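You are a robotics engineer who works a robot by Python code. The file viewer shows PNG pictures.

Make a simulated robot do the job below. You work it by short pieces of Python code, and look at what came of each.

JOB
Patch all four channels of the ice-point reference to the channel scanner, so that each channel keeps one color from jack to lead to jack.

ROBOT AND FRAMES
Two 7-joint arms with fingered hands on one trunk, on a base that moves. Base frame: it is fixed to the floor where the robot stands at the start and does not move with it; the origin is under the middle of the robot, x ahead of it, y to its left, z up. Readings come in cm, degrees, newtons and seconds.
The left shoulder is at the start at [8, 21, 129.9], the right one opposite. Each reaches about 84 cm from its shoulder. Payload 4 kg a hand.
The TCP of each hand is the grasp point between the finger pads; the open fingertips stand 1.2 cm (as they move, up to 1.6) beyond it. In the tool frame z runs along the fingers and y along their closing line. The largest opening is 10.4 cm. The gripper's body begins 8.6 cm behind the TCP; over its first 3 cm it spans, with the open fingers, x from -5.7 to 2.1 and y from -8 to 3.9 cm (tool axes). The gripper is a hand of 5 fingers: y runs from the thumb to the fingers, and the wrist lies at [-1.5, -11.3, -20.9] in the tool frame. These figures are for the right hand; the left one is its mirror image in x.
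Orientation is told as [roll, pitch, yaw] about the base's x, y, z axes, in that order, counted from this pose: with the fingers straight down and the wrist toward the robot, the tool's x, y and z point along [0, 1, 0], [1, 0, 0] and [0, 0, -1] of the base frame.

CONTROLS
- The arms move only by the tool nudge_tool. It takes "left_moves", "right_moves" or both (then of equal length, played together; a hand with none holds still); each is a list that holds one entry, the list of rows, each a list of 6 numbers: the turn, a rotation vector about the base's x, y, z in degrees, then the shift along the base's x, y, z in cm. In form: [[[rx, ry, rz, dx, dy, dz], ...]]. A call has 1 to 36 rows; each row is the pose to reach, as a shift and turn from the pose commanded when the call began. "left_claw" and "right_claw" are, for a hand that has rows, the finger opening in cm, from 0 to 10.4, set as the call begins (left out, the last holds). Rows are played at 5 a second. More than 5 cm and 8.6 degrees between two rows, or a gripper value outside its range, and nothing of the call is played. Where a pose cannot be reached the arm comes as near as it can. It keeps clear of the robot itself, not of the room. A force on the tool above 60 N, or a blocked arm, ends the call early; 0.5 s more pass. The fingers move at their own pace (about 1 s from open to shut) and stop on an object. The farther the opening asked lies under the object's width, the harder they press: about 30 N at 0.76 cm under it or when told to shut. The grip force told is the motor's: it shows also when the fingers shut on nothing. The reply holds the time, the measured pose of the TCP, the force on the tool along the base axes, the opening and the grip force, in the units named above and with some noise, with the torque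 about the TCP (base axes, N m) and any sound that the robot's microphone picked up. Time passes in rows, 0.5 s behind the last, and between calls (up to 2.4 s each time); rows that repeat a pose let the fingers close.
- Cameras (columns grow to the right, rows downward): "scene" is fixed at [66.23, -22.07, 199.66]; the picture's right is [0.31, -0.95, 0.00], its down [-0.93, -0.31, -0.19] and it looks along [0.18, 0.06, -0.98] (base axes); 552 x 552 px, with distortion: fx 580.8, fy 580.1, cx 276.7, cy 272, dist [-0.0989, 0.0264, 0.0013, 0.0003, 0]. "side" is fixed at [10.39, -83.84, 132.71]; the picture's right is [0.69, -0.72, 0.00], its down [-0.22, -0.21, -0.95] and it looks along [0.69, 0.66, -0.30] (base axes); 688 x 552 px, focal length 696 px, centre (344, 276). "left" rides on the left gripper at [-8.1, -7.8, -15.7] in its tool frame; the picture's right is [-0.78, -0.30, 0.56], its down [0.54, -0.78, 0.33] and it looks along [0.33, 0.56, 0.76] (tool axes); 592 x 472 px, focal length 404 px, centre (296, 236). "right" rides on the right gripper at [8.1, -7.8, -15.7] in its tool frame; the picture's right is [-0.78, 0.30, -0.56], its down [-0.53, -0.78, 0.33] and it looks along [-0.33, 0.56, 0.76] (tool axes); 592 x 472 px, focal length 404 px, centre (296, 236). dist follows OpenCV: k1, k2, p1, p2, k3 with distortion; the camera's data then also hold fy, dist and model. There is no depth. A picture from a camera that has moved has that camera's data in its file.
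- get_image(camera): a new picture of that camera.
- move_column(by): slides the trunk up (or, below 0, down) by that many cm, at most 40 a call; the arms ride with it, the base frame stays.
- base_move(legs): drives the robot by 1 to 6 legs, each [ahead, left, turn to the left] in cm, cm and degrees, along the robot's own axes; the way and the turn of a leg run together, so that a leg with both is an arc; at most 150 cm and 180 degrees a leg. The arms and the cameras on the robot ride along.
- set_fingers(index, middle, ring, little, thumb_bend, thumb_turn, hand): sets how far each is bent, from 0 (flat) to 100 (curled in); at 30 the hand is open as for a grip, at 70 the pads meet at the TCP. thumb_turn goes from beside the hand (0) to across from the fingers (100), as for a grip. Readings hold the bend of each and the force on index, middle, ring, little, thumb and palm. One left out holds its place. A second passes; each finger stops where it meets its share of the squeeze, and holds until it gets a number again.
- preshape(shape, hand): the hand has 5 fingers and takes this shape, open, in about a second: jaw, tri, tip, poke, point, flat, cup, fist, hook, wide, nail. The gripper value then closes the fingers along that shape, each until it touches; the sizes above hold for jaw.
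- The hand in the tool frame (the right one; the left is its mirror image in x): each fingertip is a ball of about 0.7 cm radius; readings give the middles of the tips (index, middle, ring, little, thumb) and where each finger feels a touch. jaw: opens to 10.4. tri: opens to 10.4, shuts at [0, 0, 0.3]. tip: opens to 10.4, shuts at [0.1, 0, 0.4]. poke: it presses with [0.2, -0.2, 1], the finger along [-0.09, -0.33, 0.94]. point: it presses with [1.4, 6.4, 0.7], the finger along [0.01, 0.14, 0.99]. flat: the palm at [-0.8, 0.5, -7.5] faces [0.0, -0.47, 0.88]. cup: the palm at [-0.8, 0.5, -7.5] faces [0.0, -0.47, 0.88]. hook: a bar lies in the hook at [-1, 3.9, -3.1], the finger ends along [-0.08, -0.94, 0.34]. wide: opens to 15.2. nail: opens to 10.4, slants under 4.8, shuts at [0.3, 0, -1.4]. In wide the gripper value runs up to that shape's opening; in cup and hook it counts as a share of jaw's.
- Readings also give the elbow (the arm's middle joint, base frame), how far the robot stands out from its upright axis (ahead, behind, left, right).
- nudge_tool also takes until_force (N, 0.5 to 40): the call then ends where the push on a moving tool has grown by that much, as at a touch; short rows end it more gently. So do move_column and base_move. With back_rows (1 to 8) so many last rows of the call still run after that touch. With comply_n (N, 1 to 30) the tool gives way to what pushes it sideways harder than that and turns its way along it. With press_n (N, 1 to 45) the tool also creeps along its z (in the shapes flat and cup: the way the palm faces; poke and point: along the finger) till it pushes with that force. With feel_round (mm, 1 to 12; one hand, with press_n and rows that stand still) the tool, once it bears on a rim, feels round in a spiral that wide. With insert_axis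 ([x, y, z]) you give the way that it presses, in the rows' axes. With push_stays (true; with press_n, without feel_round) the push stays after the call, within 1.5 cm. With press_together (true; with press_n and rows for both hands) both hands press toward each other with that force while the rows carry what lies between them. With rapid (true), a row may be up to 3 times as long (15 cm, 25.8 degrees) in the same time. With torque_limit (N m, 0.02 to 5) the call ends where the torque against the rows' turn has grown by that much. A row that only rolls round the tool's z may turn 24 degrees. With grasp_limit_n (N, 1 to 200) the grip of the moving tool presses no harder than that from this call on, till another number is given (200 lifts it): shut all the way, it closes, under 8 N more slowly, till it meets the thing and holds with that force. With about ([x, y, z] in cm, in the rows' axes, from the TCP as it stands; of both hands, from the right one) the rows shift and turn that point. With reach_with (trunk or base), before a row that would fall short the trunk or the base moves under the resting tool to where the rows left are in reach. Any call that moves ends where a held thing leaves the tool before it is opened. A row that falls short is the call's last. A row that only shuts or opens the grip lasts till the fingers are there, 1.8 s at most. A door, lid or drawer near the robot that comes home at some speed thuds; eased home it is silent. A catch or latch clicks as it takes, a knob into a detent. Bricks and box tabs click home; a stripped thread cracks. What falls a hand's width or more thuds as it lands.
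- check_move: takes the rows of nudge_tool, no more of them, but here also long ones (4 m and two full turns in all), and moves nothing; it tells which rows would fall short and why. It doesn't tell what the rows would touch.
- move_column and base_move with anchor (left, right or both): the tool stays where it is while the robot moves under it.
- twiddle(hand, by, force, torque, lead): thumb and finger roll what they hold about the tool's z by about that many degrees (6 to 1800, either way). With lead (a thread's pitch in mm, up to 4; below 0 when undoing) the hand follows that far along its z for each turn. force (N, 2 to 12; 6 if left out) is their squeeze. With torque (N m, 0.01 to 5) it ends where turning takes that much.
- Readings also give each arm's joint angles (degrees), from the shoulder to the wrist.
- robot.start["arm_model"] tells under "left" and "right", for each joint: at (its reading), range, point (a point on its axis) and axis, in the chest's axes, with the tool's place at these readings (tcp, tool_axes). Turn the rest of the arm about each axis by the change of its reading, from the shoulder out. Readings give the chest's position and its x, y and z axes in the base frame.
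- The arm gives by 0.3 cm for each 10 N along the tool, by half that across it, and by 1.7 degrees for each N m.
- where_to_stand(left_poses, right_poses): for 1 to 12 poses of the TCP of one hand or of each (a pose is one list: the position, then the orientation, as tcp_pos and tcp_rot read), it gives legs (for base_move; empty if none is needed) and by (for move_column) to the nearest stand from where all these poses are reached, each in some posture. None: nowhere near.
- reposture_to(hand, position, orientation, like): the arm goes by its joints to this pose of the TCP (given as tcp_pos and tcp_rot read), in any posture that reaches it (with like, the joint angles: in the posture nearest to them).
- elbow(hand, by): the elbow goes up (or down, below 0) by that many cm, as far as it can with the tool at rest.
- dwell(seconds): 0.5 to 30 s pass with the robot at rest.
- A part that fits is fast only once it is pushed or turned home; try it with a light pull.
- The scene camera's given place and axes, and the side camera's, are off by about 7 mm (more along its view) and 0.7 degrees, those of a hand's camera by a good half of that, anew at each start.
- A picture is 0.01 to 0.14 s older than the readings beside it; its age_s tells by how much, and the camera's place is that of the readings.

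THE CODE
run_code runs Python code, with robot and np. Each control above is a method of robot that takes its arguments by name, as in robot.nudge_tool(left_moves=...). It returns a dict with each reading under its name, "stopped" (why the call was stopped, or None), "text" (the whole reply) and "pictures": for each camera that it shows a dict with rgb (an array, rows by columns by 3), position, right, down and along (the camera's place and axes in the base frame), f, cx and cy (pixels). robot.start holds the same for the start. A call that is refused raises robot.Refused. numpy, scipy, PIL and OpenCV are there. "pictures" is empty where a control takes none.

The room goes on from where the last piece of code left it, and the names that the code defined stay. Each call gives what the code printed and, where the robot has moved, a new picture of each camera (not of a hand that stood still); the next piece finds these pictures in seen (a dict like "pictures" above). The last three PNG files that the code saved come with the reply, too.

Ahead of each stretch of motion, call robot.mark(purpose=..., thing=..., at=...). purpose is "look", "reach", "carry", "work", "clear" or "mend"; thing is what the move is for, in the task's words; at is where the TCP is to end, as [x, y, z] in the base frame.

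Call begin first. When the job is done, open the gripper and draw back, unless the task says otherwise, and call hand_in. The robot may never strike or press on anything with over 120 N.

Request:
begin()

```text
The code runs in /workdir/runs/start0.
time: 0.0
left_tcp_pos: [56.76, 6.49, 99.49]
left_tcp_rot: [0.1, 1.8, 0.3]
left_ft_force: [0.2, -0.6, 0.4]
left_torque: [0.01, 0.01, 0.02]
left_grip_width: 10.39
left_grasp_force: 0.1
left_shape: jaw
left_bend: [30.0, 30.0, 30.0, 30.0, 30.0, 97.0]
left_finger forces: [0.0, 0.0, 0.0, 0.0, 0.0, 0.0]
left_fingertips: [[-0.67, 5.79, 0.29], [1.05, 5.88, 0.36], [2.8, 6.02, 0.0], [4.42, 5.7, -1.97], [0.05, -5.82, 0.15]]
left_joint angles: [-15.4, 30.0, -7.5, 95.6, -10.2, -90.8, 20.0]
left_elbow: [20.68, 17.71, 102.77]
right_tcp_pos: [34.16, -25.67, 104.88]
right_tcp_rot: [0.2, 3.4, 0.4]
right_ft_force: [-0.5, -0.8, -0.5]
right_torque: [0.0, 0.04, -0.02]
right_grip_width: 10.33
right_grasp_force: 0.0
right_shape: jaw
right_bend: [30.0, 30.0, 30.0, 30.0, 30.0, 97.0]
right_finger forces: [0.0, 0.0, 0.0, 0.0, 0.0, 0.0]
right_fingertips: [[0.59, 5.77, 0.31], [-1.13, 5.93, 0.38], [-2.74, 5.87, -0.07], [-4.27, 5.77, -1.94], [-0.05, -5.95, 0.21]]
right_joint angles: [9.6, 3.9, 18.8, 145.9, 17.3, -116.6, -16.7]
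right_elbow: [8.0, -20.5, 99.85]
trunk travel left (down, up): [-67.4, 16.6]
robot x, y, heading: [0.05, 0.05, -0.1]
stands out: [64.6, 26.9, 28.9, 32.0]
chest position: [4.47, -0.06, 130.34]
chest axes: [[0.9994, 0.0, -0.0346], [0.0, 1.0, 0.0004], [0.0346, -0.0004, 0.9994]]
at 0 s; pictures: scene, right, left, side
```

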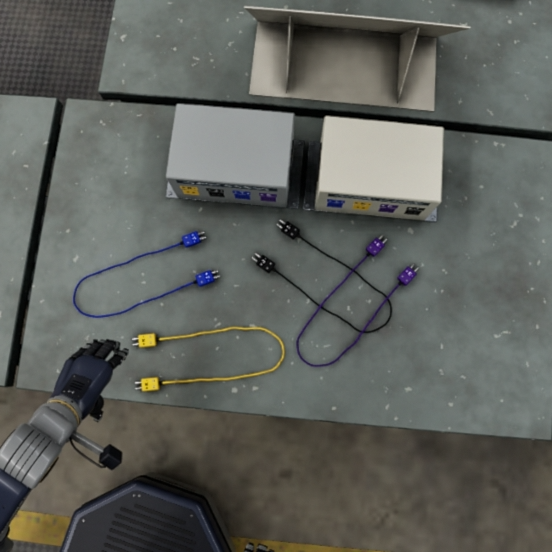

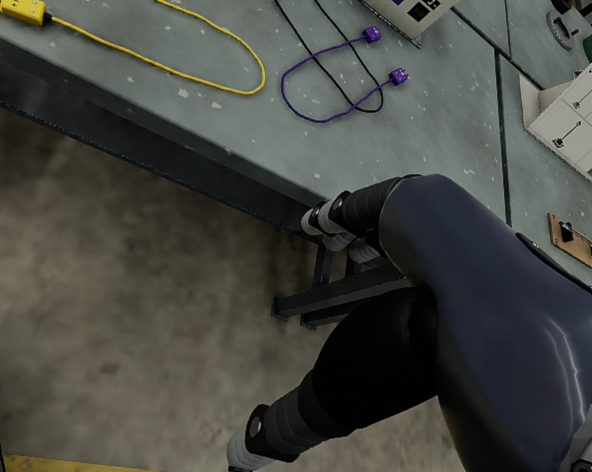

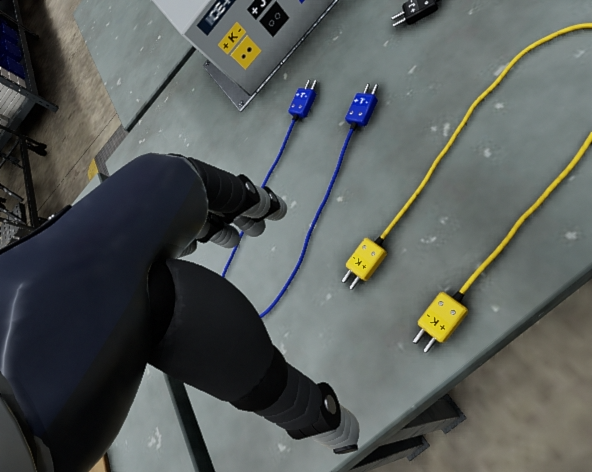

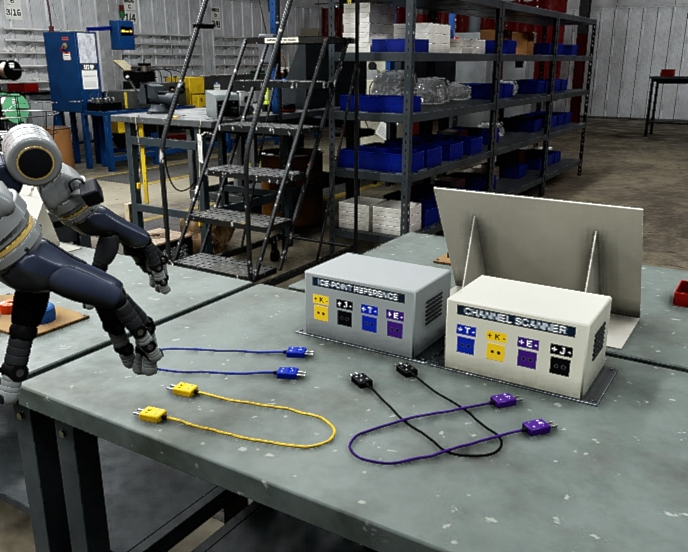

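```python
import numpy as np, cv2, os
from PIL import Image
print(os.getcwd())
S=robot.start
print(S.keys())
for k,v in S['pictures'].items():
    print(k,{a:(b if a!='rgb' else b.shape) for a,b in v.items()})
print(S['arm_model'])
def crop(p,x0,y0,x1,y1,s,name):
    im=Image.fromarray(p['rgb'] if isinstance(p,dict) else p).crop((x0,y0,x1,y1)).resize((int((x1-x0)*s),int((y1-y0)*s)),Image.LANCZOS)
    im.save(name)
P0=S['pictures']
crop(P0['side'],290,240,630,420,4,'a.png')
crop(P0['scene'],150,150,450,310,4,'b.png')
crop(P0['left'],170,0,500,360,3,'c.png')
```

```text
/workdir/runs/start0
dict_keys(['stopped', 'text', 'time', 'left_tcp_pos', 'left_tcp_rot', 'left_ft_force', 'left_torque', 'left_grip_width', 'left_grasp_force', 'left_shape', 'left_bend', 'left_finger forces', 'left_fingertips', 'left_joint angles', 'left_elbow', 'right_tcp_pos', 'right_tcp_rot', 'right_ft_force', 'right_torque', 'right_grip_width', 'right_grasp_force', 'right_shape', 'right_bend', 'right_finger forces', 'right_fingertips', 'right_joint angles', 'right_elbow', 'trunk travel left (down, up)', 'robot x, y, heading', 'stands out', 'chest position', 'chest axes', 'pictures', 'arm_model'])
scene {'position': array([ 66.23, -22.07, 199.66]), 'right': array([ 0.3133, -0.9497,  0.    ]), 'down': array([-0.9326, -0.3077, -0.1887]), 'along': array([ 0.1792,  0.0591, -0.982 ]), 'f': 580.8, 'cx': 276.7, 'cy': 272.0, 'fy': 580.1, 'dist': array([-0.0989,  0.0264,  0.0013,  0.0003,  0.    ]), 'model': 'radial', 'age_s': 0.118, 'rgb': (552, 552, 3)}
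right {'position': array([ 27.35, -17.76, 121.03]), 'right': array([ 0.3308, -0.7774,  0.5349]), 'down': array([-0.7925, -0.5366, -0.2897]), 'along': array([ 0.5123, -0.3281, -0.7936]), 'f': 403.6, 'cx': 296.0, 'cy': 236.0, 'age_s': 0.118, 'rgb': (472, 592, 3)}
left {'position': array([ 49.58,  -1.8 , 115.48]), 'right': array([-0.3095, -0.7767, -0.5485]), 'down': array([-0.7902,  0.531 , -0.3059]), 'along': array([ 0.5288,  0.3388, -0.7781]), 'f': 403.6, 'cx': 296.0, 'cy': 236.0, 'age_s': 0.117, 'rgb': (472, 592, 3)}
side {'position': array([ 10.39, -83.84, 132.71]), 'right': array([ 0.6937, -0.7202,  0.    ]), 'down': array([-0.2163, -0.2084, -0.9538]), 'along': array([ 0.687 ,  0.6617, -0.3004]), 'f': 696.4, 'cx': 344.0, 'cy': 276.0, 'age_s': 0.113, 'rgb': (552, 688, 3)}
{'left': {'at': [-15.4, 30.01, -7.46, 95.58, -10.18, -90.85, 19.97], 'range': [[-107.0, 107.0], [-66.0, 124.0], [-147.0, 147.0], [2.0, 147.0], [-164.0, 164.0], [-115.0, 115.0], [-172.0, 172.0]], 'point': [[3.28, 21.06, 6.74], [3.52, 21.05, -0.25], [8.13, 19.85, -7.89], [17.33, 17.76, -26.76], [23.09, 14.85, -19.38], [37.82, 7.94, -7.08], [42.23, 7.97, -12.51]], 'axis': [[-0.0346, 0.0004, 0.9994], [-0.2655, -0.9641, -0.0088], [-0.5119, 0.1332, 0.8487], [-0.3693, -0.9261, -0.0774], [-0.7222, 0.3384, -0.6032], [-0.2602, -0.941, -0.2164], [-0.6301, -0.0043, 0.7765]], 'slides': [False, False, False, False, False, False, False], 'tcp': [49.92, 6.53, -27.58], 'tool_axes': [[-0.0053, 1.0, 0.0013], [0.9993, 0.0053, 0.0359], [0.0359, 0.0015, -0.9994]]}, 'right': {'at': [9.61, 3.9, 18.84, 145.88, 17.25, -116.56, -16.72], 'range': [[-107.0, 107.0], [-66.0, 124.0], [-147.0, 147.0], [2.0, 147.0], [-164.0, 164.0], [-115.0, 115.0], [-172.0, 172.0]], 'point': [[3.28, -20.94, 6.76], [3.52, -20.95, -0.24], [4.43, -21.05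, -9.19], [4.81, -20.35, -30.27], [7.15, -22.02, -20.89], [15.44, -27.27, -3.01], [19.72, -27.22, -8.55]], 'axis': [[0.0346, -0.0004, -0.9994], [-0.1669, -0.986, -0.0054], [0.1014, -0.0118, -0.9948], [-0.4747, -0.8793, -0.038], [0.4064, -0.2573, 0.8767], [-0.2218, -0.9586, -0.1785], [0.6111, 0.006, -0.7915]], 'slides': [False, False, False, False, False, False, False], 'tcp': [27.03, -25.63, -23.79], 'tool_axes': [[-0.0062, 1.0, 0.0028], [0.9999, 0.0062, 0.0117], [0.0117, 0.0029, -0.9999]]}}
at 0 s; pictures: a.png, b.png, c.png
```

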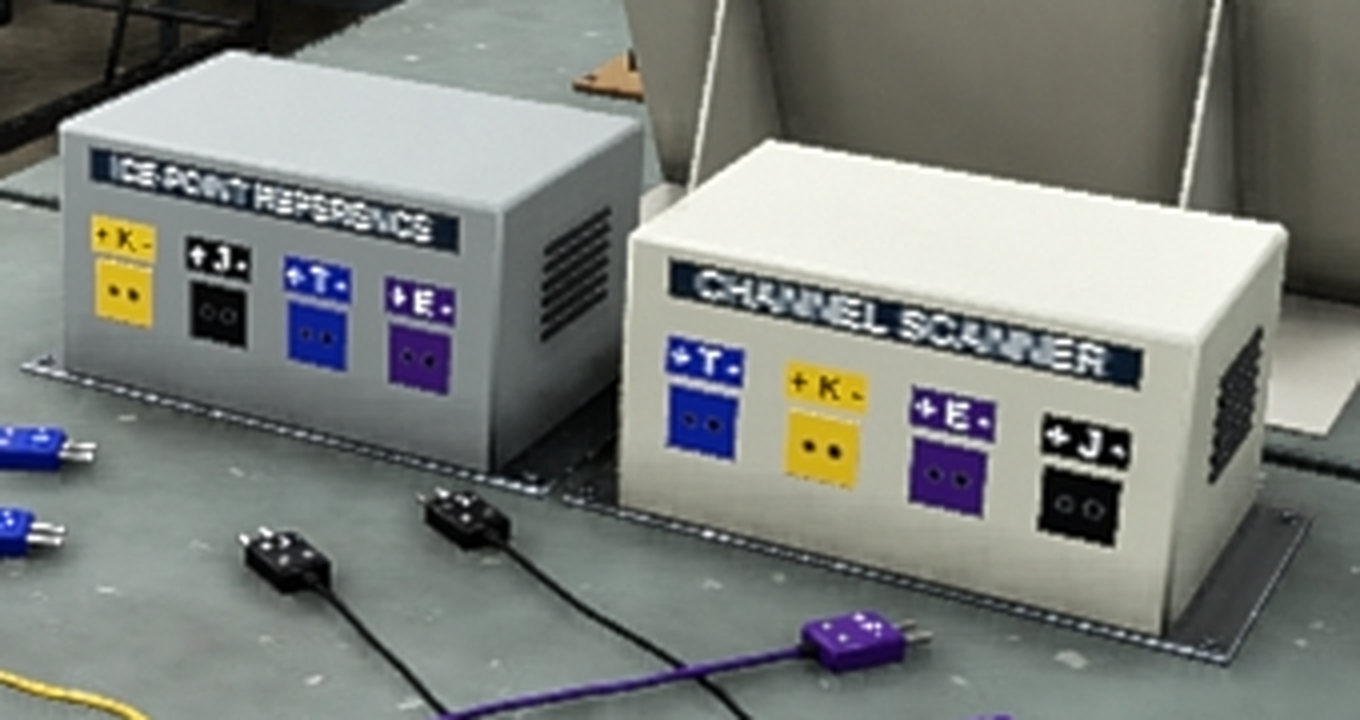

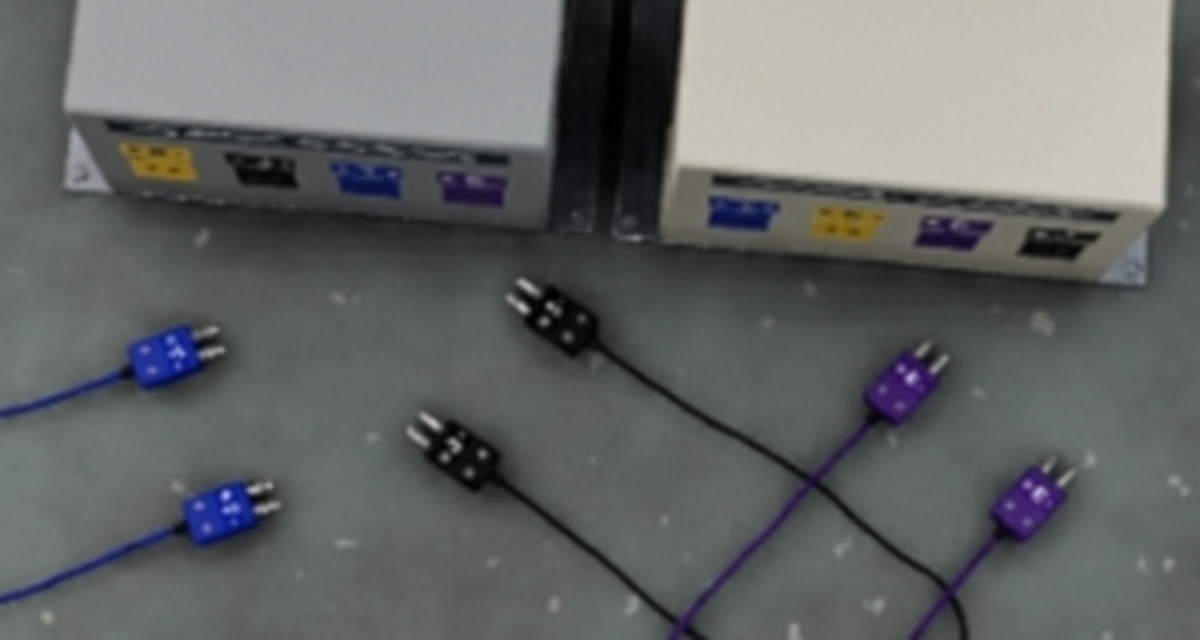

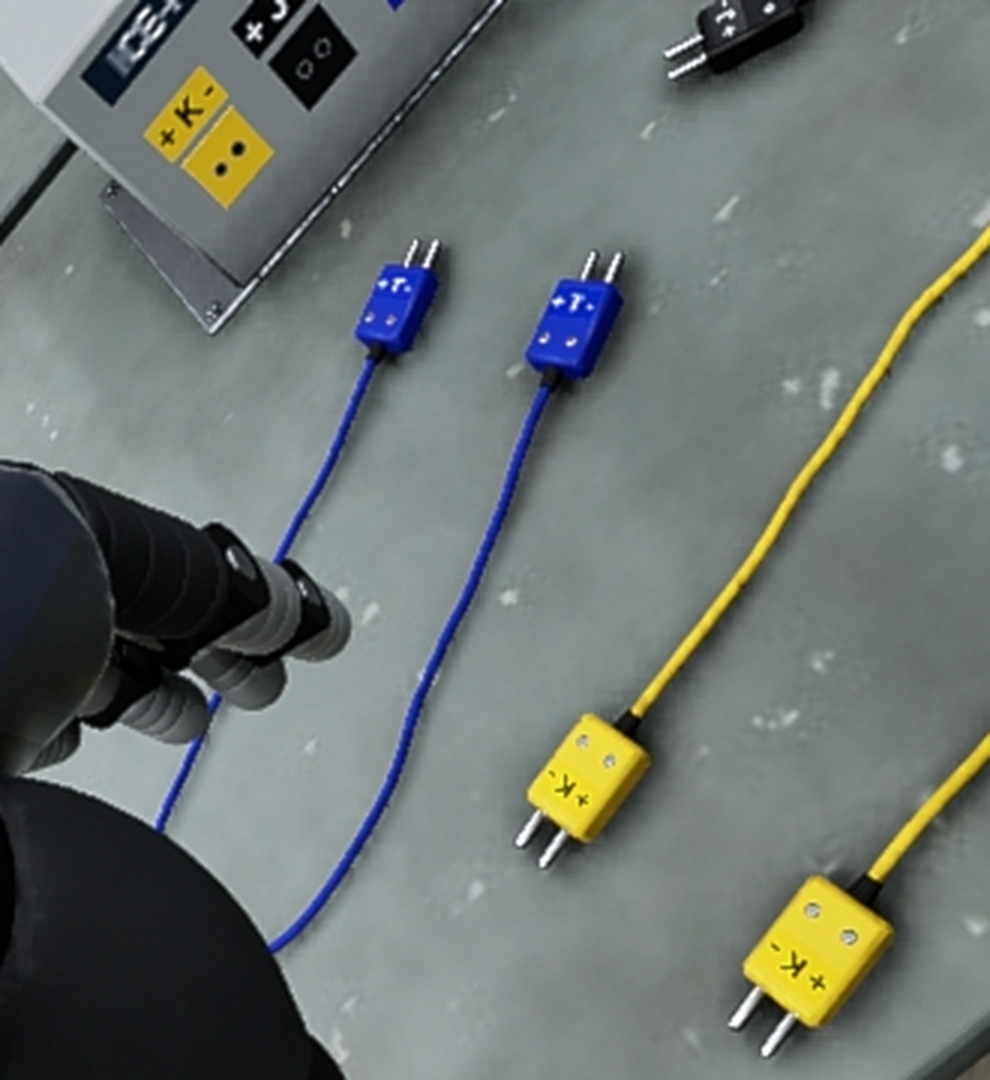

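```python
import time
def avgpic(cam,n=6):
    ps=[]
    for i in range(n):
        r=robot.get_image(camera=cam)
        ps.append(r['pictures'][cam])
    p=dict(ps[-1]); p['rgb']=np.clip(np.mean([q['rgb'].astype(float) for q in ps],0)+0.5,0,255).astype(np.uint8)
    p['_r']=r
    return p
t=time.time()
A0={c:avgpic(c,6) for c in ['scene','side','left','right']}
print(time.time()-t, A0['right']['_r'].keys(), A0['right']['_r']['text'])
from PIL import ImageDraw
def gcrop(p,x0,y0,x1,y1,s,name=None,step=10,pts=None,gain=1.0,lines=None):
    rgb=p['rgb'] if isinstance(p,dict) else p
    if gain!=1.0: rgb=np.clip(255*(rgb/255.)**(1/gain),0,255).astype(np.uint8)
    im=Image.fromarray(rgb).crop((x0,y0,x1,y1)).resize((int((x1-x0)*s),int((y1-y0)*s)),Image.BICUBIC)
    d=ImageDraw.Draw(im)
    # pixel coords: integer = pixel centre
    for x in range((x0//step+1)*step,x1,step):
        X=(x+0.5-x0)*s; d.line([(X,0),(X,6)],fill=(255,0,0)); d.text((X-8,7),str(x),fill=(255,60,60))
    for y in range((y0//step+1)*step,y1,step):
        Y=(y+0.5-y0)*s; d.line([(0,Y),(6,Y)],fill=(255,0,0)); d.text((8,Y-5),str(y),fill=(255,60,60))
    if pts is not None:
        for q in pts:
            X=(q[0]+0.5-x0)*s;Y=(q[1]+0.5-y0)*s
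            d.line([(X-4,Y),(X+4,Y)],fill=(255,0,0));d.line([(X,Y-4),(X,Y+4)],fill=(255,0,0))
    if lines is not None:
        for L in lines:
            d.line([((q[0]+0.5-x0)*s,(q[1]+0.5-y0)*s) for q in L],fill=(0,255,0))
    if name: im.save(name)
    return im
gcrop(A0['side'],290,240,460,375,8,'a.png')
gcrop(A0['side'],435,265,625,415,7,'b.png')
gcrop(A0['scene'],155,95,455,235,5,'c.png')
```

```text
10.221396684646606 dict_keys(['stopped', 'text', 'taken', 'pictures']) taken
at 0 s; pictures: a.png, b.png, c.png
```

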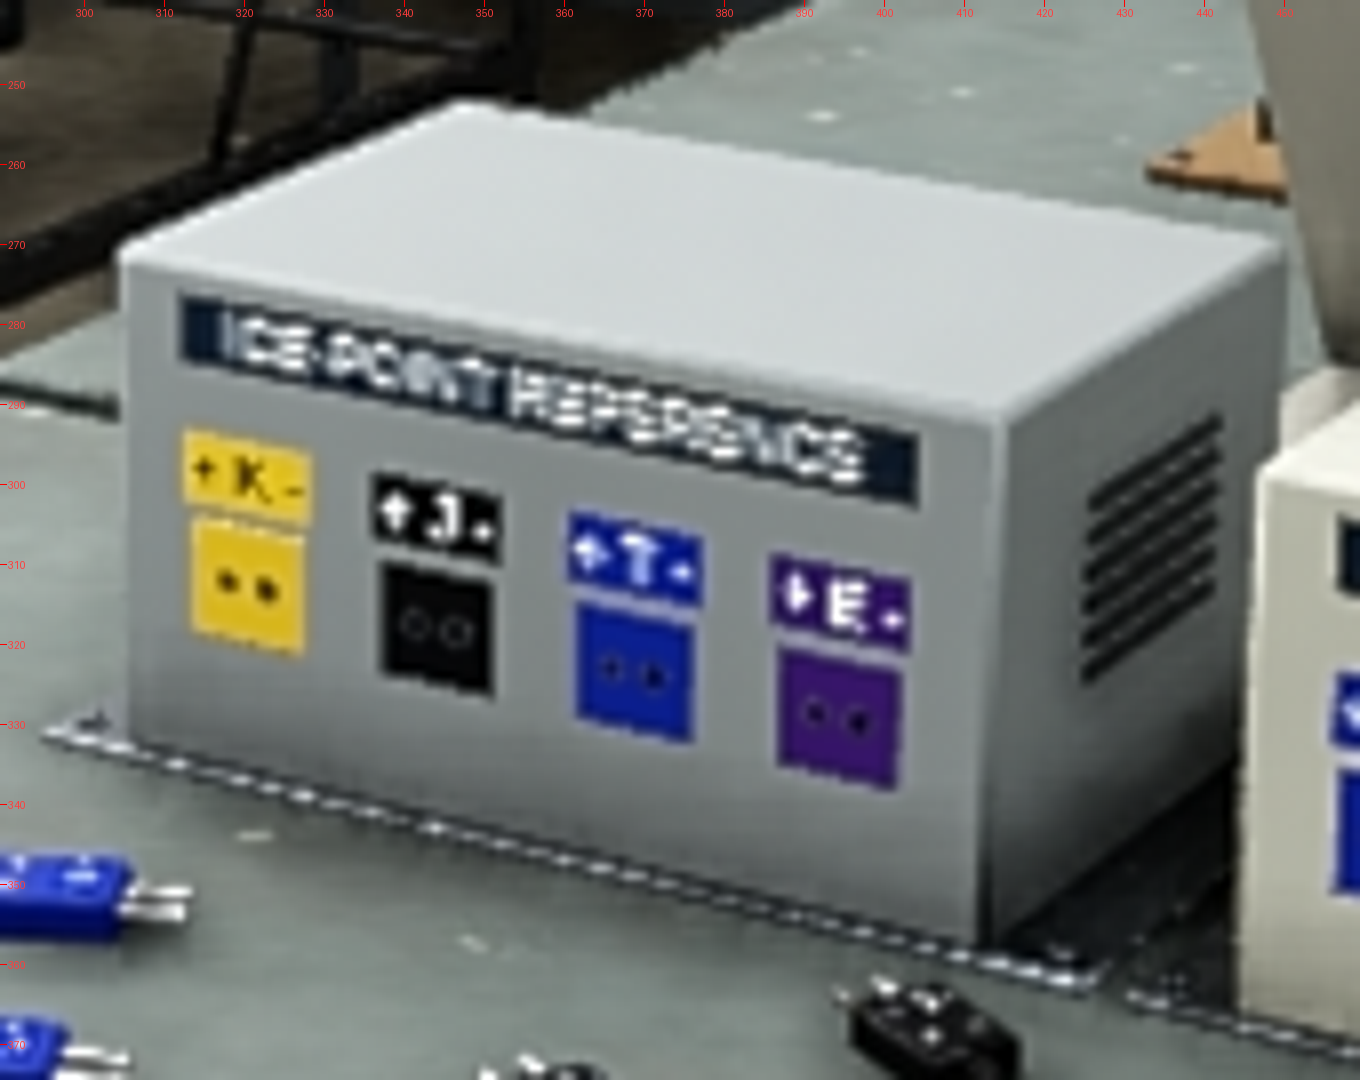

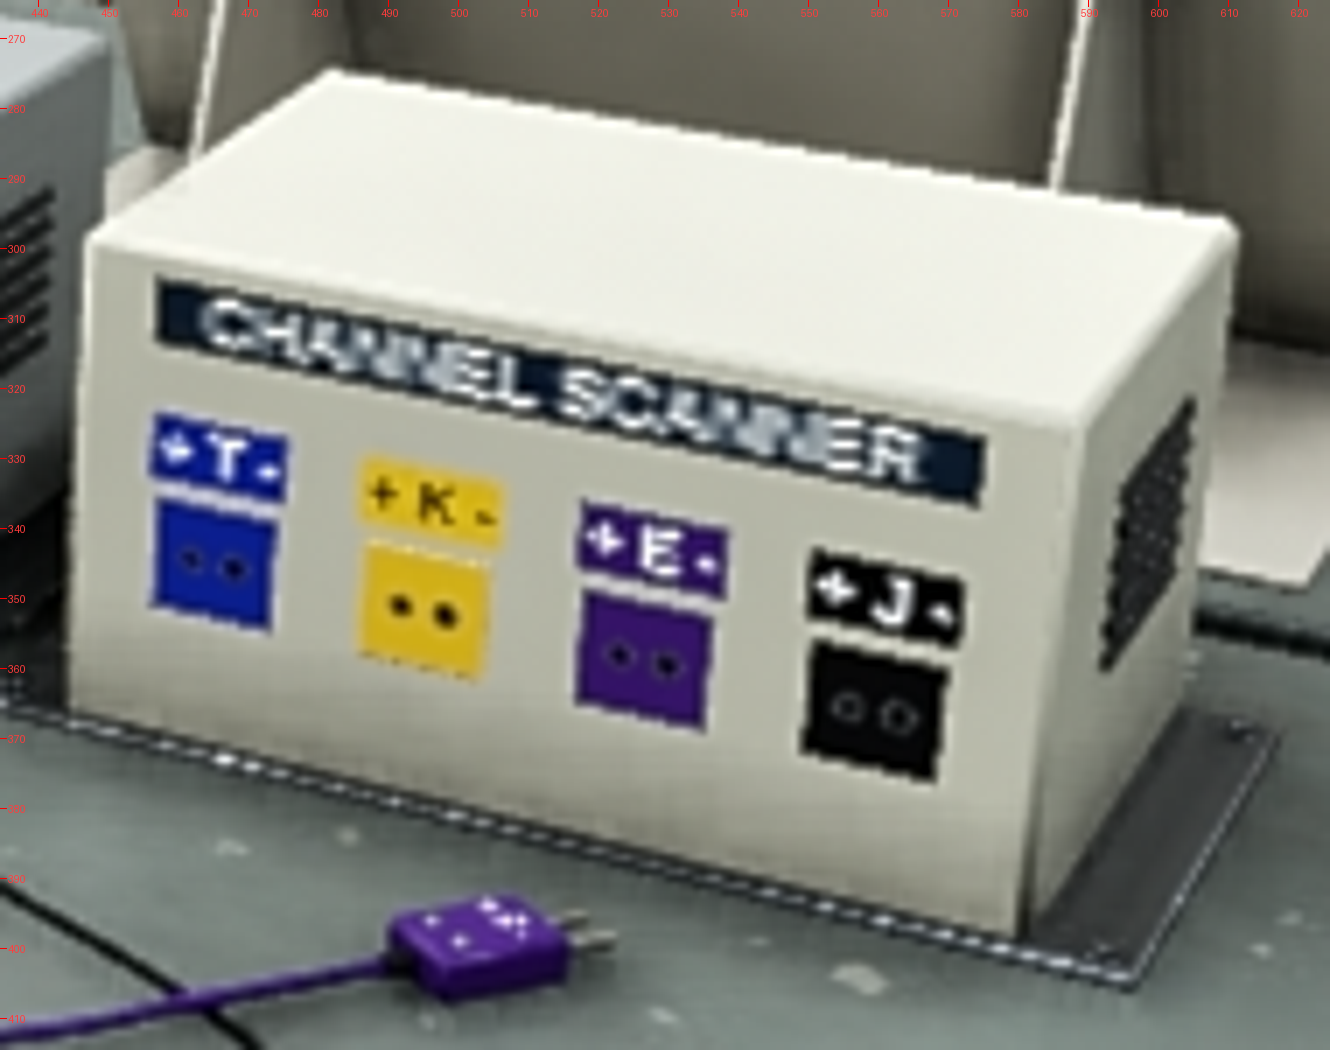

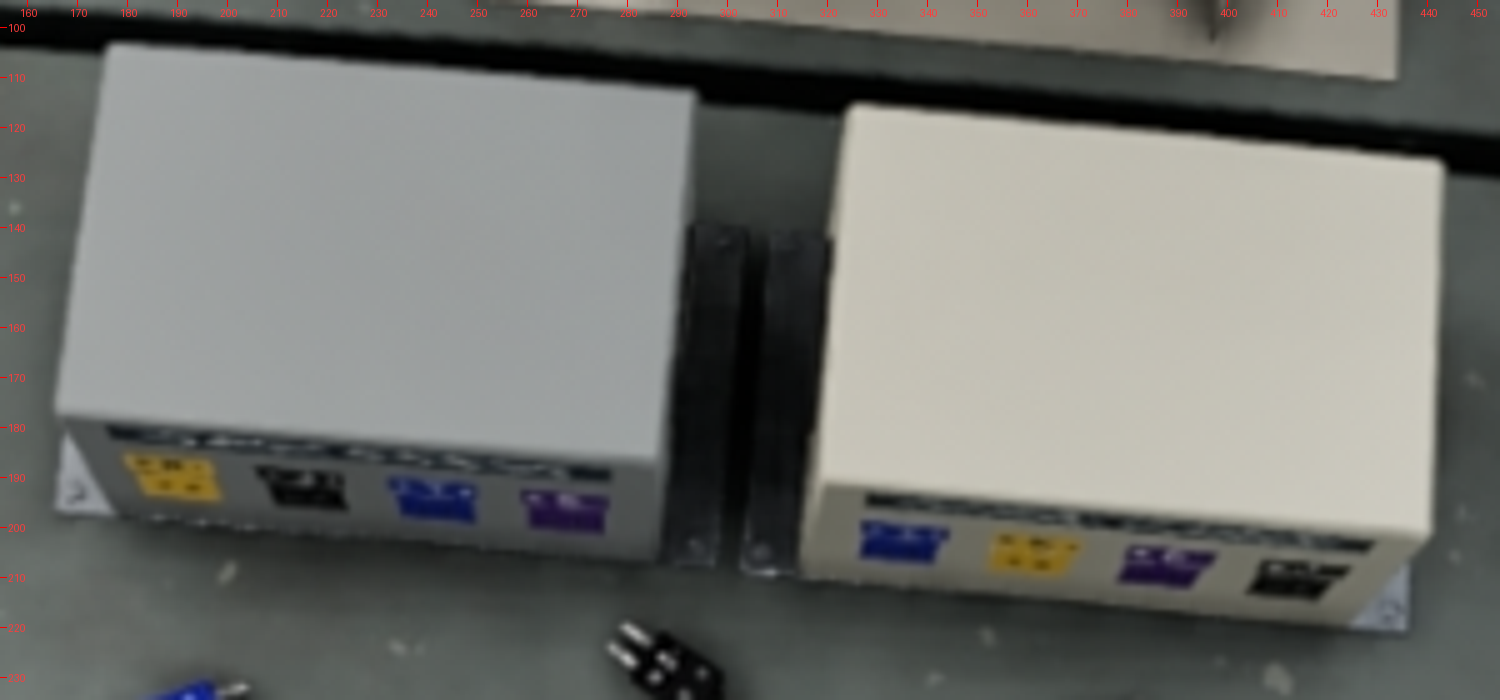

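```python
def sheet(ims,name,cols=2):
    w=max(i.width for i in ims);h=max(i.height for i in ims)
    rows=(len(ims)+cols-1)//cols
    o=Image.new('RGB',(w*cols,h*rows))
    for k,i in enumerate(ims): o.paste(i,((k%cols)*w,(k//cols)*h))
    o.save(name)
def cc(p,c,r,s,**k):
    x,y=int(round(c[0])),int(round(c[1]))
    return gcrop(p,x-r,y-r,x+r,y+r,s,**k)
sc={'T1':(192,239),'T2':(206,278),'K1':(145,341),'K2':(148,385),'J1':(288,229),'J2':(263,262),'E1':(376,246),'E2':(408,275)}
sd={'T1':(298,352),'T2':(290,372),'K1':(183,390),'K2':(151,415),'J1':(406,369),'J2':(361,380),'E1':(505,400),'E2':(538,427)}
sheet([cc(A0['scene'],c,20,10,gain=1.4) for c in sc.values()],'a.png',4)
sheet([cc(A0['side'],c,25,8,gain=1.4) for c in sd.values()],'b.png',4)
sheet([cc(A0['left'],c,40,5,gain=1.4) for c in [(302,102),(362,108),(364,262),(440,320),(415,20),(243,48),(270,20)]]+[cc(A0['right'],c,40,5,gain=1.4) for c in [(25,20),(385,55),(410,15)]],'c.png',4)
```

```text
at 0 s; pictures: a.png, b.png, c.png
```

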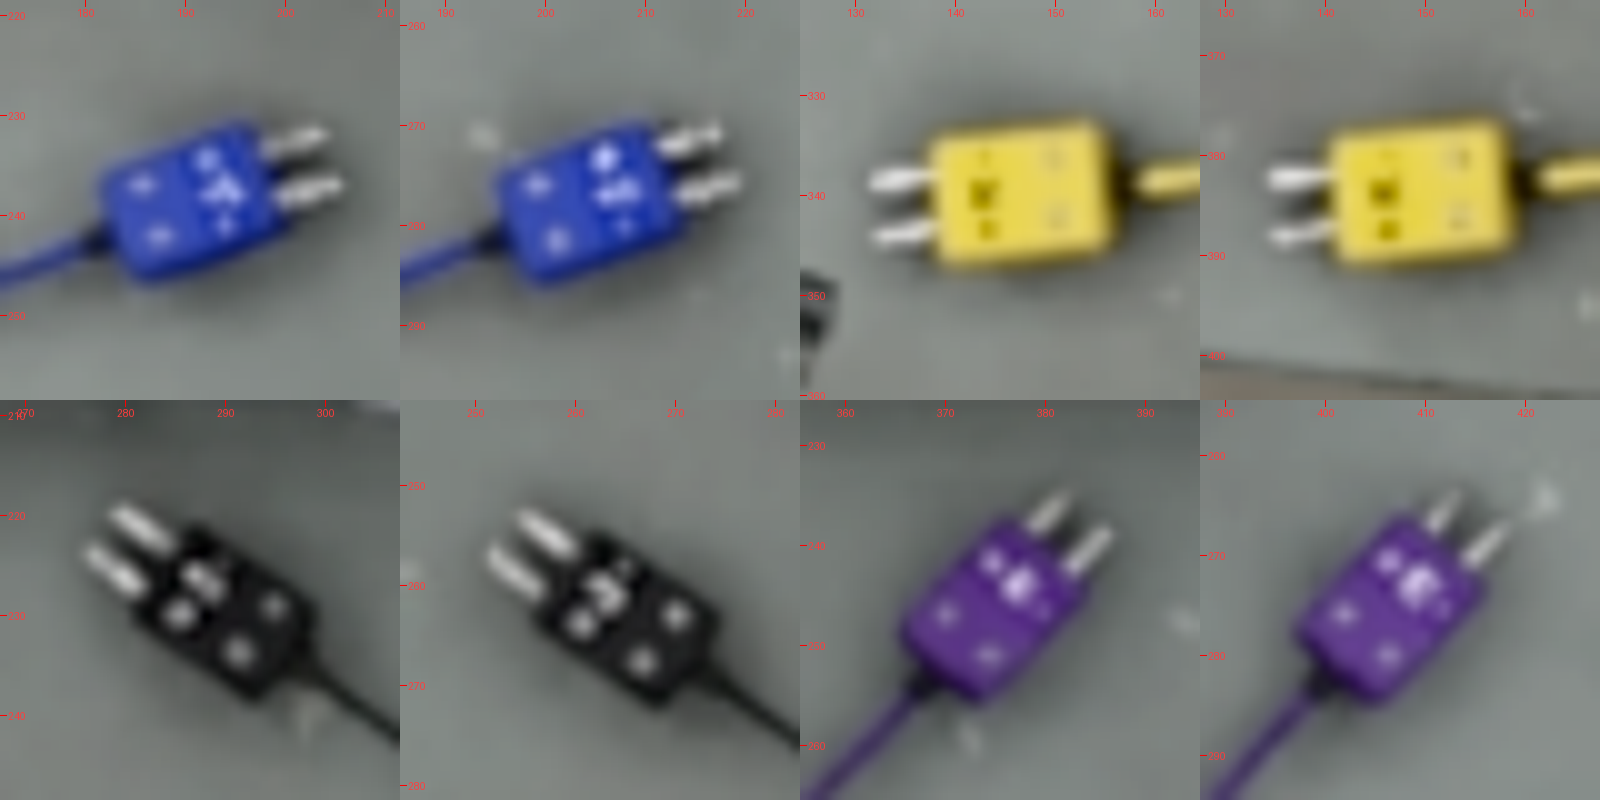

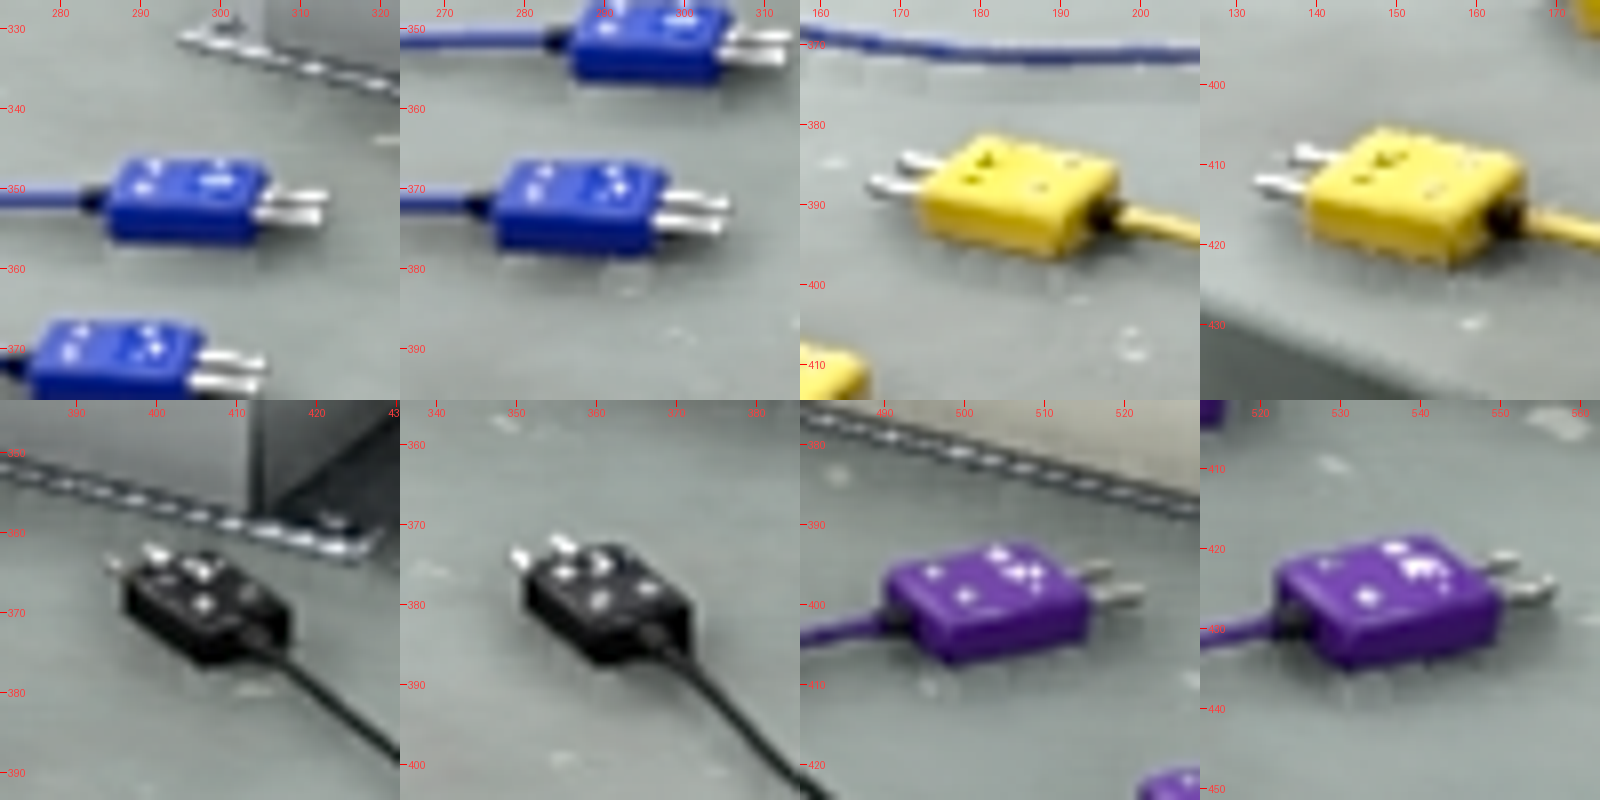

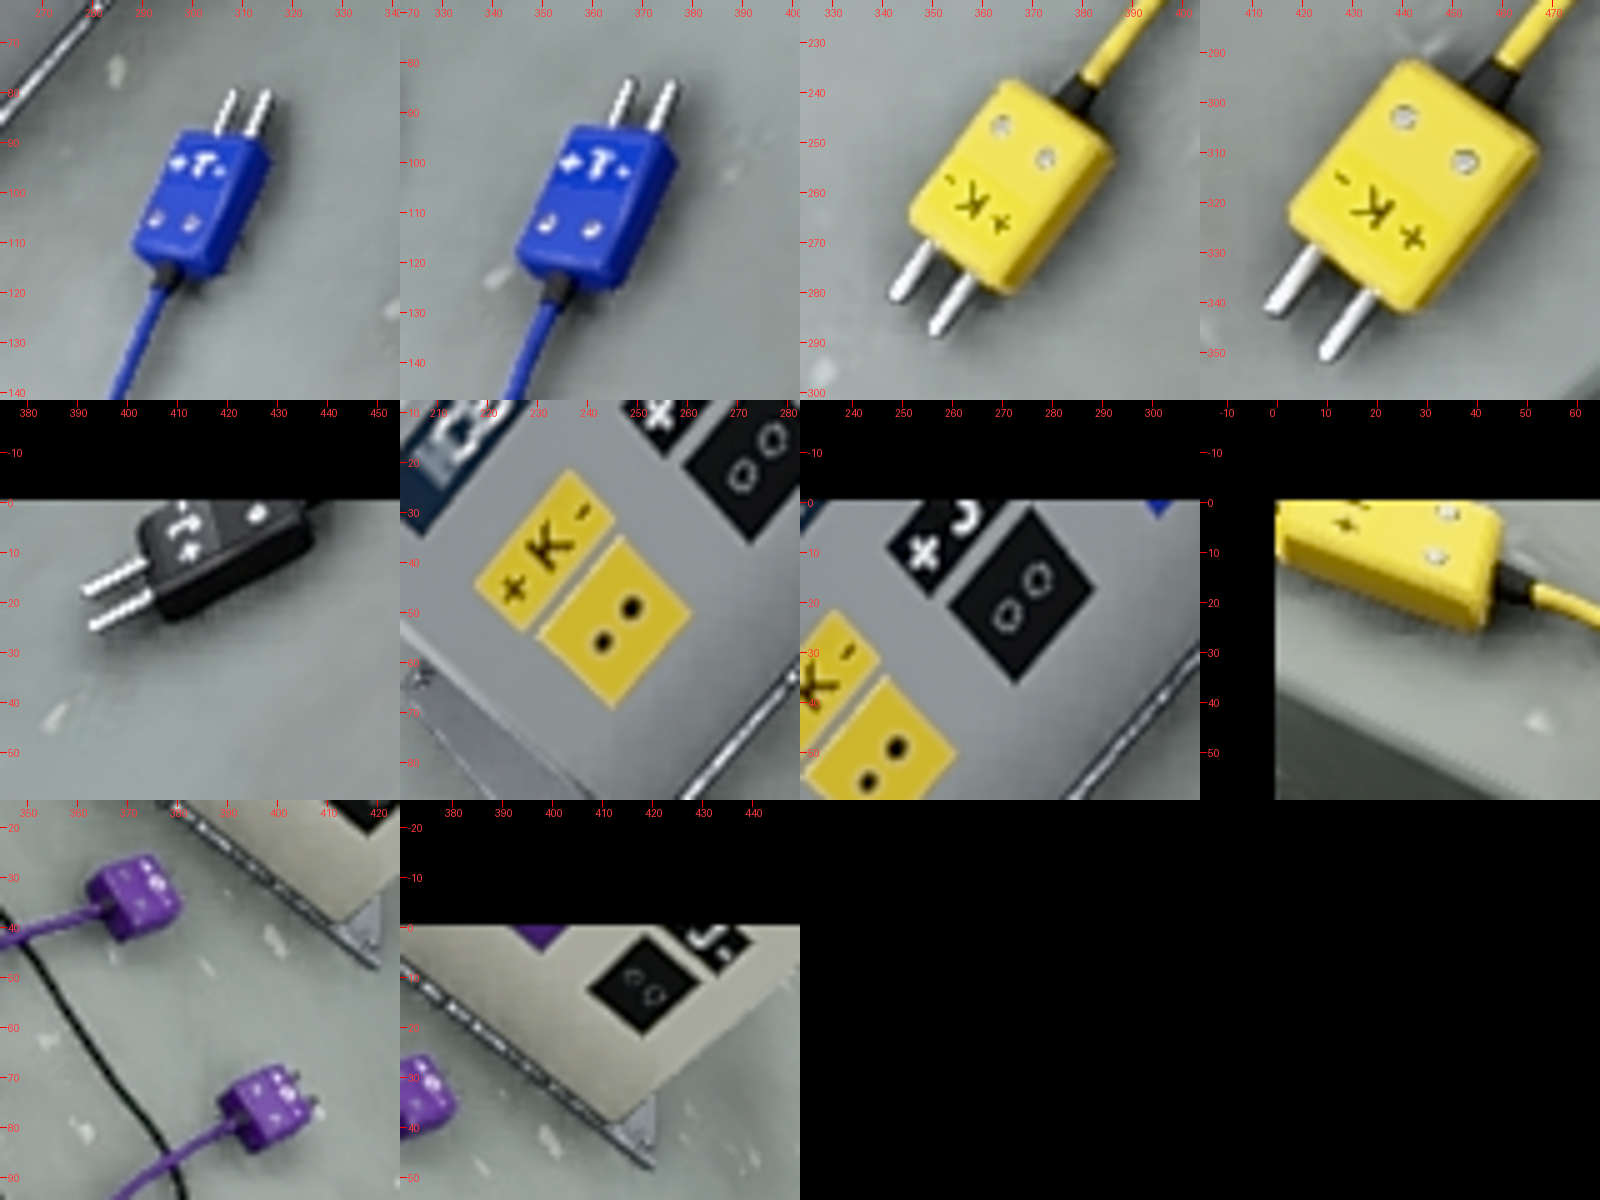

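```python
from scipy.spatial.transform import Rotation as Rot
from scipy.optimize import least_squares
np.set_printoptions(precision=3,suppress=True,linewidth=160)
R0=np.array([[0,1,0],[1,0,0],[0,0,-1.]]).T
def rpy2R(r): return Rot.from_euler('xyz',r,degrees=True).as_matrix()@R0
def R2rpy(R): return Rot.from_matrix(R@R0.T).as_euler('xyz',degrees=True)
def rv(v): return Rot.from_rotvec(np.radians(v)).as_matrix()
def Rz(a): return rv([0,0,a])
CORR={c:np.zeros(6) for c in ['scene','side','left','right']}
def camRT(p,cam,corr=None):
    c=(corr or CORR)[cam]
    R=np.array([p['right'],p['down'],p['along']],float).T
    U,_,Vt=np.linalg.svd(R);R=U@Vt
    return R@rv(c[:3]), np.array(p['position'],float)+R@c[3:]
def proj(p,cam,X,corr=None):
    R,t=camRT(p,cam,corr)
    q=(np.atleast_2d(X)-t)@R
    x=q[:,0]/q[:,2];y=q[:,1]/q[:,2]
    if 'dist' in p:
        k1,k2,p1,p2,k3=p['dist'];r2=x*x+y*y;f=1+k1*r2+k2*r2**2+k3*r2**3
        x,y=x*f+2*p1*x*y+p2*(r2+2*x*x),y*f+p1*(r2+2*y*y)+2*p2*x*y
    return np.c_[p['f']*x+p['cx']-0.5,p.get('fy',p['f'])*y+p['cy']-0.5]
def ray(p,cam,uv,corr=None):
    R,t=camRT(p,cam,corr)
    x=(uv[0]+0.5-p['cx'])/p['f'];y=(uv[1]+0.5-p['cy'])/p.get('fy',p['f'])
    if 'dist' in p:
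        x,y=cv2.undistortPoints(np.array([[[x,y]]],float),np.eye(3),np.array(p['dist'],float))[0,0]
    d=R@np.array([x,y,1]);return t,d/np.linalg.norm(d)
def onz(p,cam,uv,z):
    t,d=ray(p,cam,uv);return t+d*(z-t[2])/d[2]
OBS=[]  # (pic,cam,obj,feat,uv,sigma)
def addt(p,cam,obj,c,r,s,org,feats,sig=0.4):
    for f,(X,Y) in feats.items():
        uv=(c[0]-r+(X-org[0])/s-0.5,c[1]-r+(Y-org[1])/s-0.5)
        OBS.append((p,cam,obj,f,np.array(uv),sig*(2 if f[0]=='t' else 1)))
def addx(p,cam,obj,x0,y0,s,feats,sig=0.3):
    for f,(X,Y) in feats.items():
        OBS.append((p,cam,obj,f,np.array((x0+X/s-0.5,y0+Y/s-0.5)),sig))
def F(a): return {k:v for k,v in zip(['s+','s-','p','t+','t-'],a) if v is not None}
D={'T1':[(142,184),(160,236),(207,160),(326,133),(343,183)],'T2':[(538,184),(557,240),(605,157),(722,132),(741,182)],
'K1':[(1058,217),(1054,158),(988,230),(870,238),(868,182)],'K2':[(1461,217),(1460,158),(1388,231),(1268,237),(1267,179)],
'J1':[(239,653),(274,606),(180,614),(85,549),(112,509)],'J2':[(643,662),(676,615),(582,624),(487,553),(518,512)],
'E1':[(946,614),(988,655),(992,563),(1066,492),(1110,528)],'E2':[(1345,614),(1388,655),(1389,561),(1460,492),(1504,525)]}
for i,(k,a) in enumerate(D.items()): addt(A0['scene'],'scene',k,sc[k],20,10,((i%4)*400,(i//4)*400),F(a),0.3)
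D={'T1':[(154,166),(143,187),None,(328,195),(322,214)],'T2':[(545,172),(534,191),None,(731,203),(723,225)],
'K1':[(1040,187),(1071,162),(976,179),(868,184),(900,160)],'K2':[(1437,190),(1472,164),(1364,179),(1255,180),(1292,153)],
'J1':[(205,603),(247,594),(168,580),None,None],'J2':[(600,600),(648,588),(565,572),None,None],
'E1':[(933,572),(966,596),(997,554),(1112,570),(1143,593)],'E2':[(1326,564),(1368,596),(1394,548),(1520,560),(1556,586)]}
for i,(k,a) in enumerate(D.items()): addt(A0['side'],'side',k,sd[k],25,8,((i%4)*400,(i//4)*400),F(a),0.4)
L=A0['left'];Rr=A0['right']
addt(L,'left','T1',(302,102),40,5,(0,0),F([(156,219),(192,223),(178,162),(235,90),(268,91)]))
addt(L,'left','T2',(362,108),40,5,(400,0),F([(547,223),(592,230),(570,162),(631,78),(672,80)]))
addt(L,'left','K1',(364,262),40,5,(800,0),F([(1046,158),(1002,125),(1001,224),(933,336),(894,301)]))
addt(L,'left','K2',(440,320),40,5,(1200,0),F([(1464,161),(1404,118),(1412,237),(1323,359),(1270,314)]))
addt(L,'left','J2',(415,20),40,5,(0,400),F([(257,513),None,(190,551),(90,628),(82,593)]))
addt(L,'left','ice',(243,48),40,5,(400,400),{'0+':(603,642),'0-':(632,608)},0.3)
addt(L,'left','ice',(270,20),40,5,(800,400),{'1+':(1007,616),'1-':(1039,580)},0.3)
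addt(Rr,'right','K2',(25,20),40,5,(1200,400),F([(1436,556),(1448,511),(1346,525),None,None]))
addt(Rr,'right','E1',(385,55),40,5,(0,800),F([(121,877),(133,900),(147,865),None,None]),0.6)
addt(Rr,'right','E2',(385,55),40,5,(0,800),F([(257,1089),(269,1112),(278,1078),None,None]),0.6)
addt(Rr,'right','scn',(410,15),40,5,(400,800),{'3+':(633,978),'3-':(655,994)},0.3)
addt(Rr,'right','scn',(410,15),40,5,(400,800),{'PR':(655,1167)},1.0)
addx(A0['side'],'side','ice',290,240,8,{'0+':(229,581),'0-':(266,591),'1+':(417,623),'1-':(456,632),'2+':(611,667),'2-':(653,677),'3+':(816,712),'3-':(858,722)})
addx(A0['side'],'side','scn',435,265,7,{'0+':(190,558),'0-':(234,568),'1+':(401,605),'1-':(445,615),'2+':(620,654),'2-':(667,664),'3+':(849,706),'3-':(898,717)})
addx(A0['scene'],'scene','ice',155,95,5,{'0+':(166,484),'0-':(194,487)},0.5)
addx(A0['scene'],'scene','scn',155,95,5,{'1+':(1016,561),'1-':(1044,564)},0.5)
addx(A0['scene'],'scene','ice',155,95,5,{'FL':(55,412),'FR':(668,458),'BL':(107,43),'BR':(697,91),'PL':(55,512),'PR':(717,567)},1.0)
addx(A0['scene'],'scene','scn',155,95,5,{'FL':(820,481),'FR':(1433,535),'BL':(848,102),'BR':(1445,159),'PL':(742,572),'PR':(1408,630)},1.0)
addx(A0['side'],'side','ice',290,240,8,{'FL':(118,255),'FR':(1003,418),'BR':(1285,240),'BL':(460,100),'PL':(42,735)},1.2)
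addx(A0['side'],'side','scn',435,265,7,{'FL':(87,235),'FR':(1083,420),'BR':(1240,220),'BL':(332,68),'PR':(1133,988)},1.2)
# parameters
PAR={'zt':np.array([80.]),'plug':np.array([-0.9,0.55,0.8,0.7,3.25,0.55,0.635]),  # screw x,y; plus x,y; tip x,y; half thickness
     'box':np.array([5.,1.1,5.5,11.,15.,11.,13.,0.3,0.2])}  # pitch, hole spacing, hole height, halfwidth, depth, height, plate halfw, plate front, face offset
for c in CORR: PAR['c_'+c]=np.zeros(6)
for k in sc:
    a=[o for o in OBS if o[1]=='scene' and o[2]==k]
    g={o[3]:onz(A0['scene'],'scene',o[4],81) for o in a}
    b=(g['s+']+g['s-'])/2;t=(g['t+']+g['t-'])/2;d=t-b
    PAR[k]=np.array([*(b+d*0.22)[:2],np.degrees(np.arctan2(d[1],d[0]))])
PAR['ice']=np.array([*onz(A0['scene'],'scene',(228,195),85)[:2],13.]);PAR['scn']=np.array([*onz(A0['scene'],'scene',(374,207),85)[:2],13.])
def plugfeat(f,P=None):
    g=(P or PAR)['plug']
    return np.array({'s+':(g[0],g[1],g[6]),'s-':(g[0],-g[1],g[6]),'p':(g[2],g[3],g[6]),'t+':(g[4],g[5],0),'t-':(g[4],-g[5],0)}[f])
def feat(obj,f,P=None):
    P=P or PAR;o=P[obj];zt=P['zt'][0]
    if obj in('ice','scn'):
        b=P['box']
        if f[0].isdigit():
            y=(1.5-int(f[0]))*b[0]+({'+':b[1]/2,'-':-b[1]/2,'c':0}[f[1]]); q=(0,y,b[2])
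        else:
            s=1 if f[1]=='L' else -1
            q={'F':(b[8],s*b[3],b[5]),'B':(b[4],s*b[3],b[5]),'P':(-b[7],s*b[6],0.1)}[f[0]]
        return np.array([o[0],o[1],zt])+Rz(o[2])@np.array(q)
    return np.array([o[0],o[1],zt+P['plug'][6]])+Rz(o[2])@plugfeat(f,P)
def BA(verbose=True,extra=None):
    keys=list(PAR);sizes=[len(PAR[k]) for k in keys];x0=np.concatenate([PAR[k] for k in keys])
    def un(x):
        o={};i=0
        for k,n in zip(keys,sizes): o[k]=x[i:i+n];i+=n
        return o
    groups={}
    for o in OBS: groups.setdefault((id(o[0]),o[1]),[]).append(o)
    def res(x):
        P=un(x);corr={c:P['c_'+c] for c in CORR};r=[]
        for (i,cam),os_ in groups.items():
            X=np.array([feat(o[2],o[3],P) for o in os_])
            r.append(((proj(os_[0][0],cam,X,corr)-np.array([o[4] for o in os_]))/np.array([o[5] for o in os_])[:,None]).ravel())
        for c in CORR:
            s=(0.45,0.45) if c in('scene','side') else (0.25,0.25)
            sg=np.array([s[0]]*3+[s[1]]*3);sg[5]*=1.6
            r.append(corr[c]/sg)
        r.append([(P['plug'][0]+0.9)/0.001,(P['plug'][6]-0.635)/0.05])
        if extra: r.append(extra(P))
        return np.concatenate(r)
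    s=least_squares(res,x0,loss='soft_l1',f_scale=2.0)
    P=un(s.x);sd_=un(np.sqrt(np.diag(np.linalg.pinv(s.jac.T@s.jac))))
    for k in keys: PAR[k]=P[k].copy()
    for c in CORR: CORR[c]=PAR['c_'+c]
    if verbose:
        print('rms',np.sqrt(np.mean(s.fun**2)))
        for k in keys: print(k,PAR[k],'+-',sd_[k])
    return s
s=BA()
for b in('ice','scn'):
    for i in range(4): print(b,i,feat(b,f'{i}c'))
```

```text
rms 0.5108308486124534
zt [79.852] +- [0.414]
plug [-0.9    0.599  0.611  0.679  3.175  0.568  0.599] +- [0.001 0.011 0.019 0.017 0.035 0.021 0.03 ]
box [ 5.409  1.129  5.432 11.947 16.001 13.336 14.471 -0.206  0.118] +- [0.038 0.023 0.072 0.098 0.162 0.144 0.129 0.115 0.118]
c_scene [ 0.125 -0.201  0.429 -0.385 -0.121 -0.669] +- [0.22  0.188 0.173 0.394 0.399 0.513]
c_side [ 0.2   -0.307 -0.248 -0.182  0.413 -0.4  ] +- [0.086 0.174 0.073 0.346 0.292 0.493]
c_left [-0.09   0.051  0.307  0.35  -0.008 -0.256] +- [0.175 0.153 0.161 0.249 0.197 0.314]
c_right [ 0.23  -0.289 -0.102  0.005 -0.39  -0.021] +- [0.198 0.182 0.18  0.219 0.259 0.249]
T1 [ 89.285   5.488 -51.978] +- [0.423 0.323 0.957]
T2 [ 82.204  -0.093 -51.777] +- [0.377 0.295 0.855]
K1 [ 66.141   7.125 114.409] +- [0.31  0.305 0.714]
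K2 [ 57.919   3.456 114.323] +- [0.275 0.286 0.555]
J1 [ 97.629 -13.954  72.258] +- [0.46  0.282 1.291]
J2 [ 89.035 -11.209  71.796] +- [0.409 0.273 0.943]
E1 [ 99.638 -32.26  -27.004] +- [0.462 0.294 1.071]
E2 [ 95.694 -40.358 -26.656] +- [0.437 0.308 1.052]
ice [99.621 -0.018 12.408] +- [0.483 0.311 0.266]
scn [106.055 -29.35   12.413] +- [0.506 0.298 0.274]
ice 0 [97.878  7.906 85.284]
ice 1 [99.04   2.623 85.284]
ice 2 [100.202  -2.66   85.284]
ice 3 [101.364  -7.942  85.284]
scn 0 [104.311 -21.426  85.284]
scn 1 [105.474 -26.709  85.284]
scn 2 [106.637 -31.991  85.284]
scn 3 [107.8   -37.274  85.284]
at 0 s; pictures: none, as the robot has not moved
```

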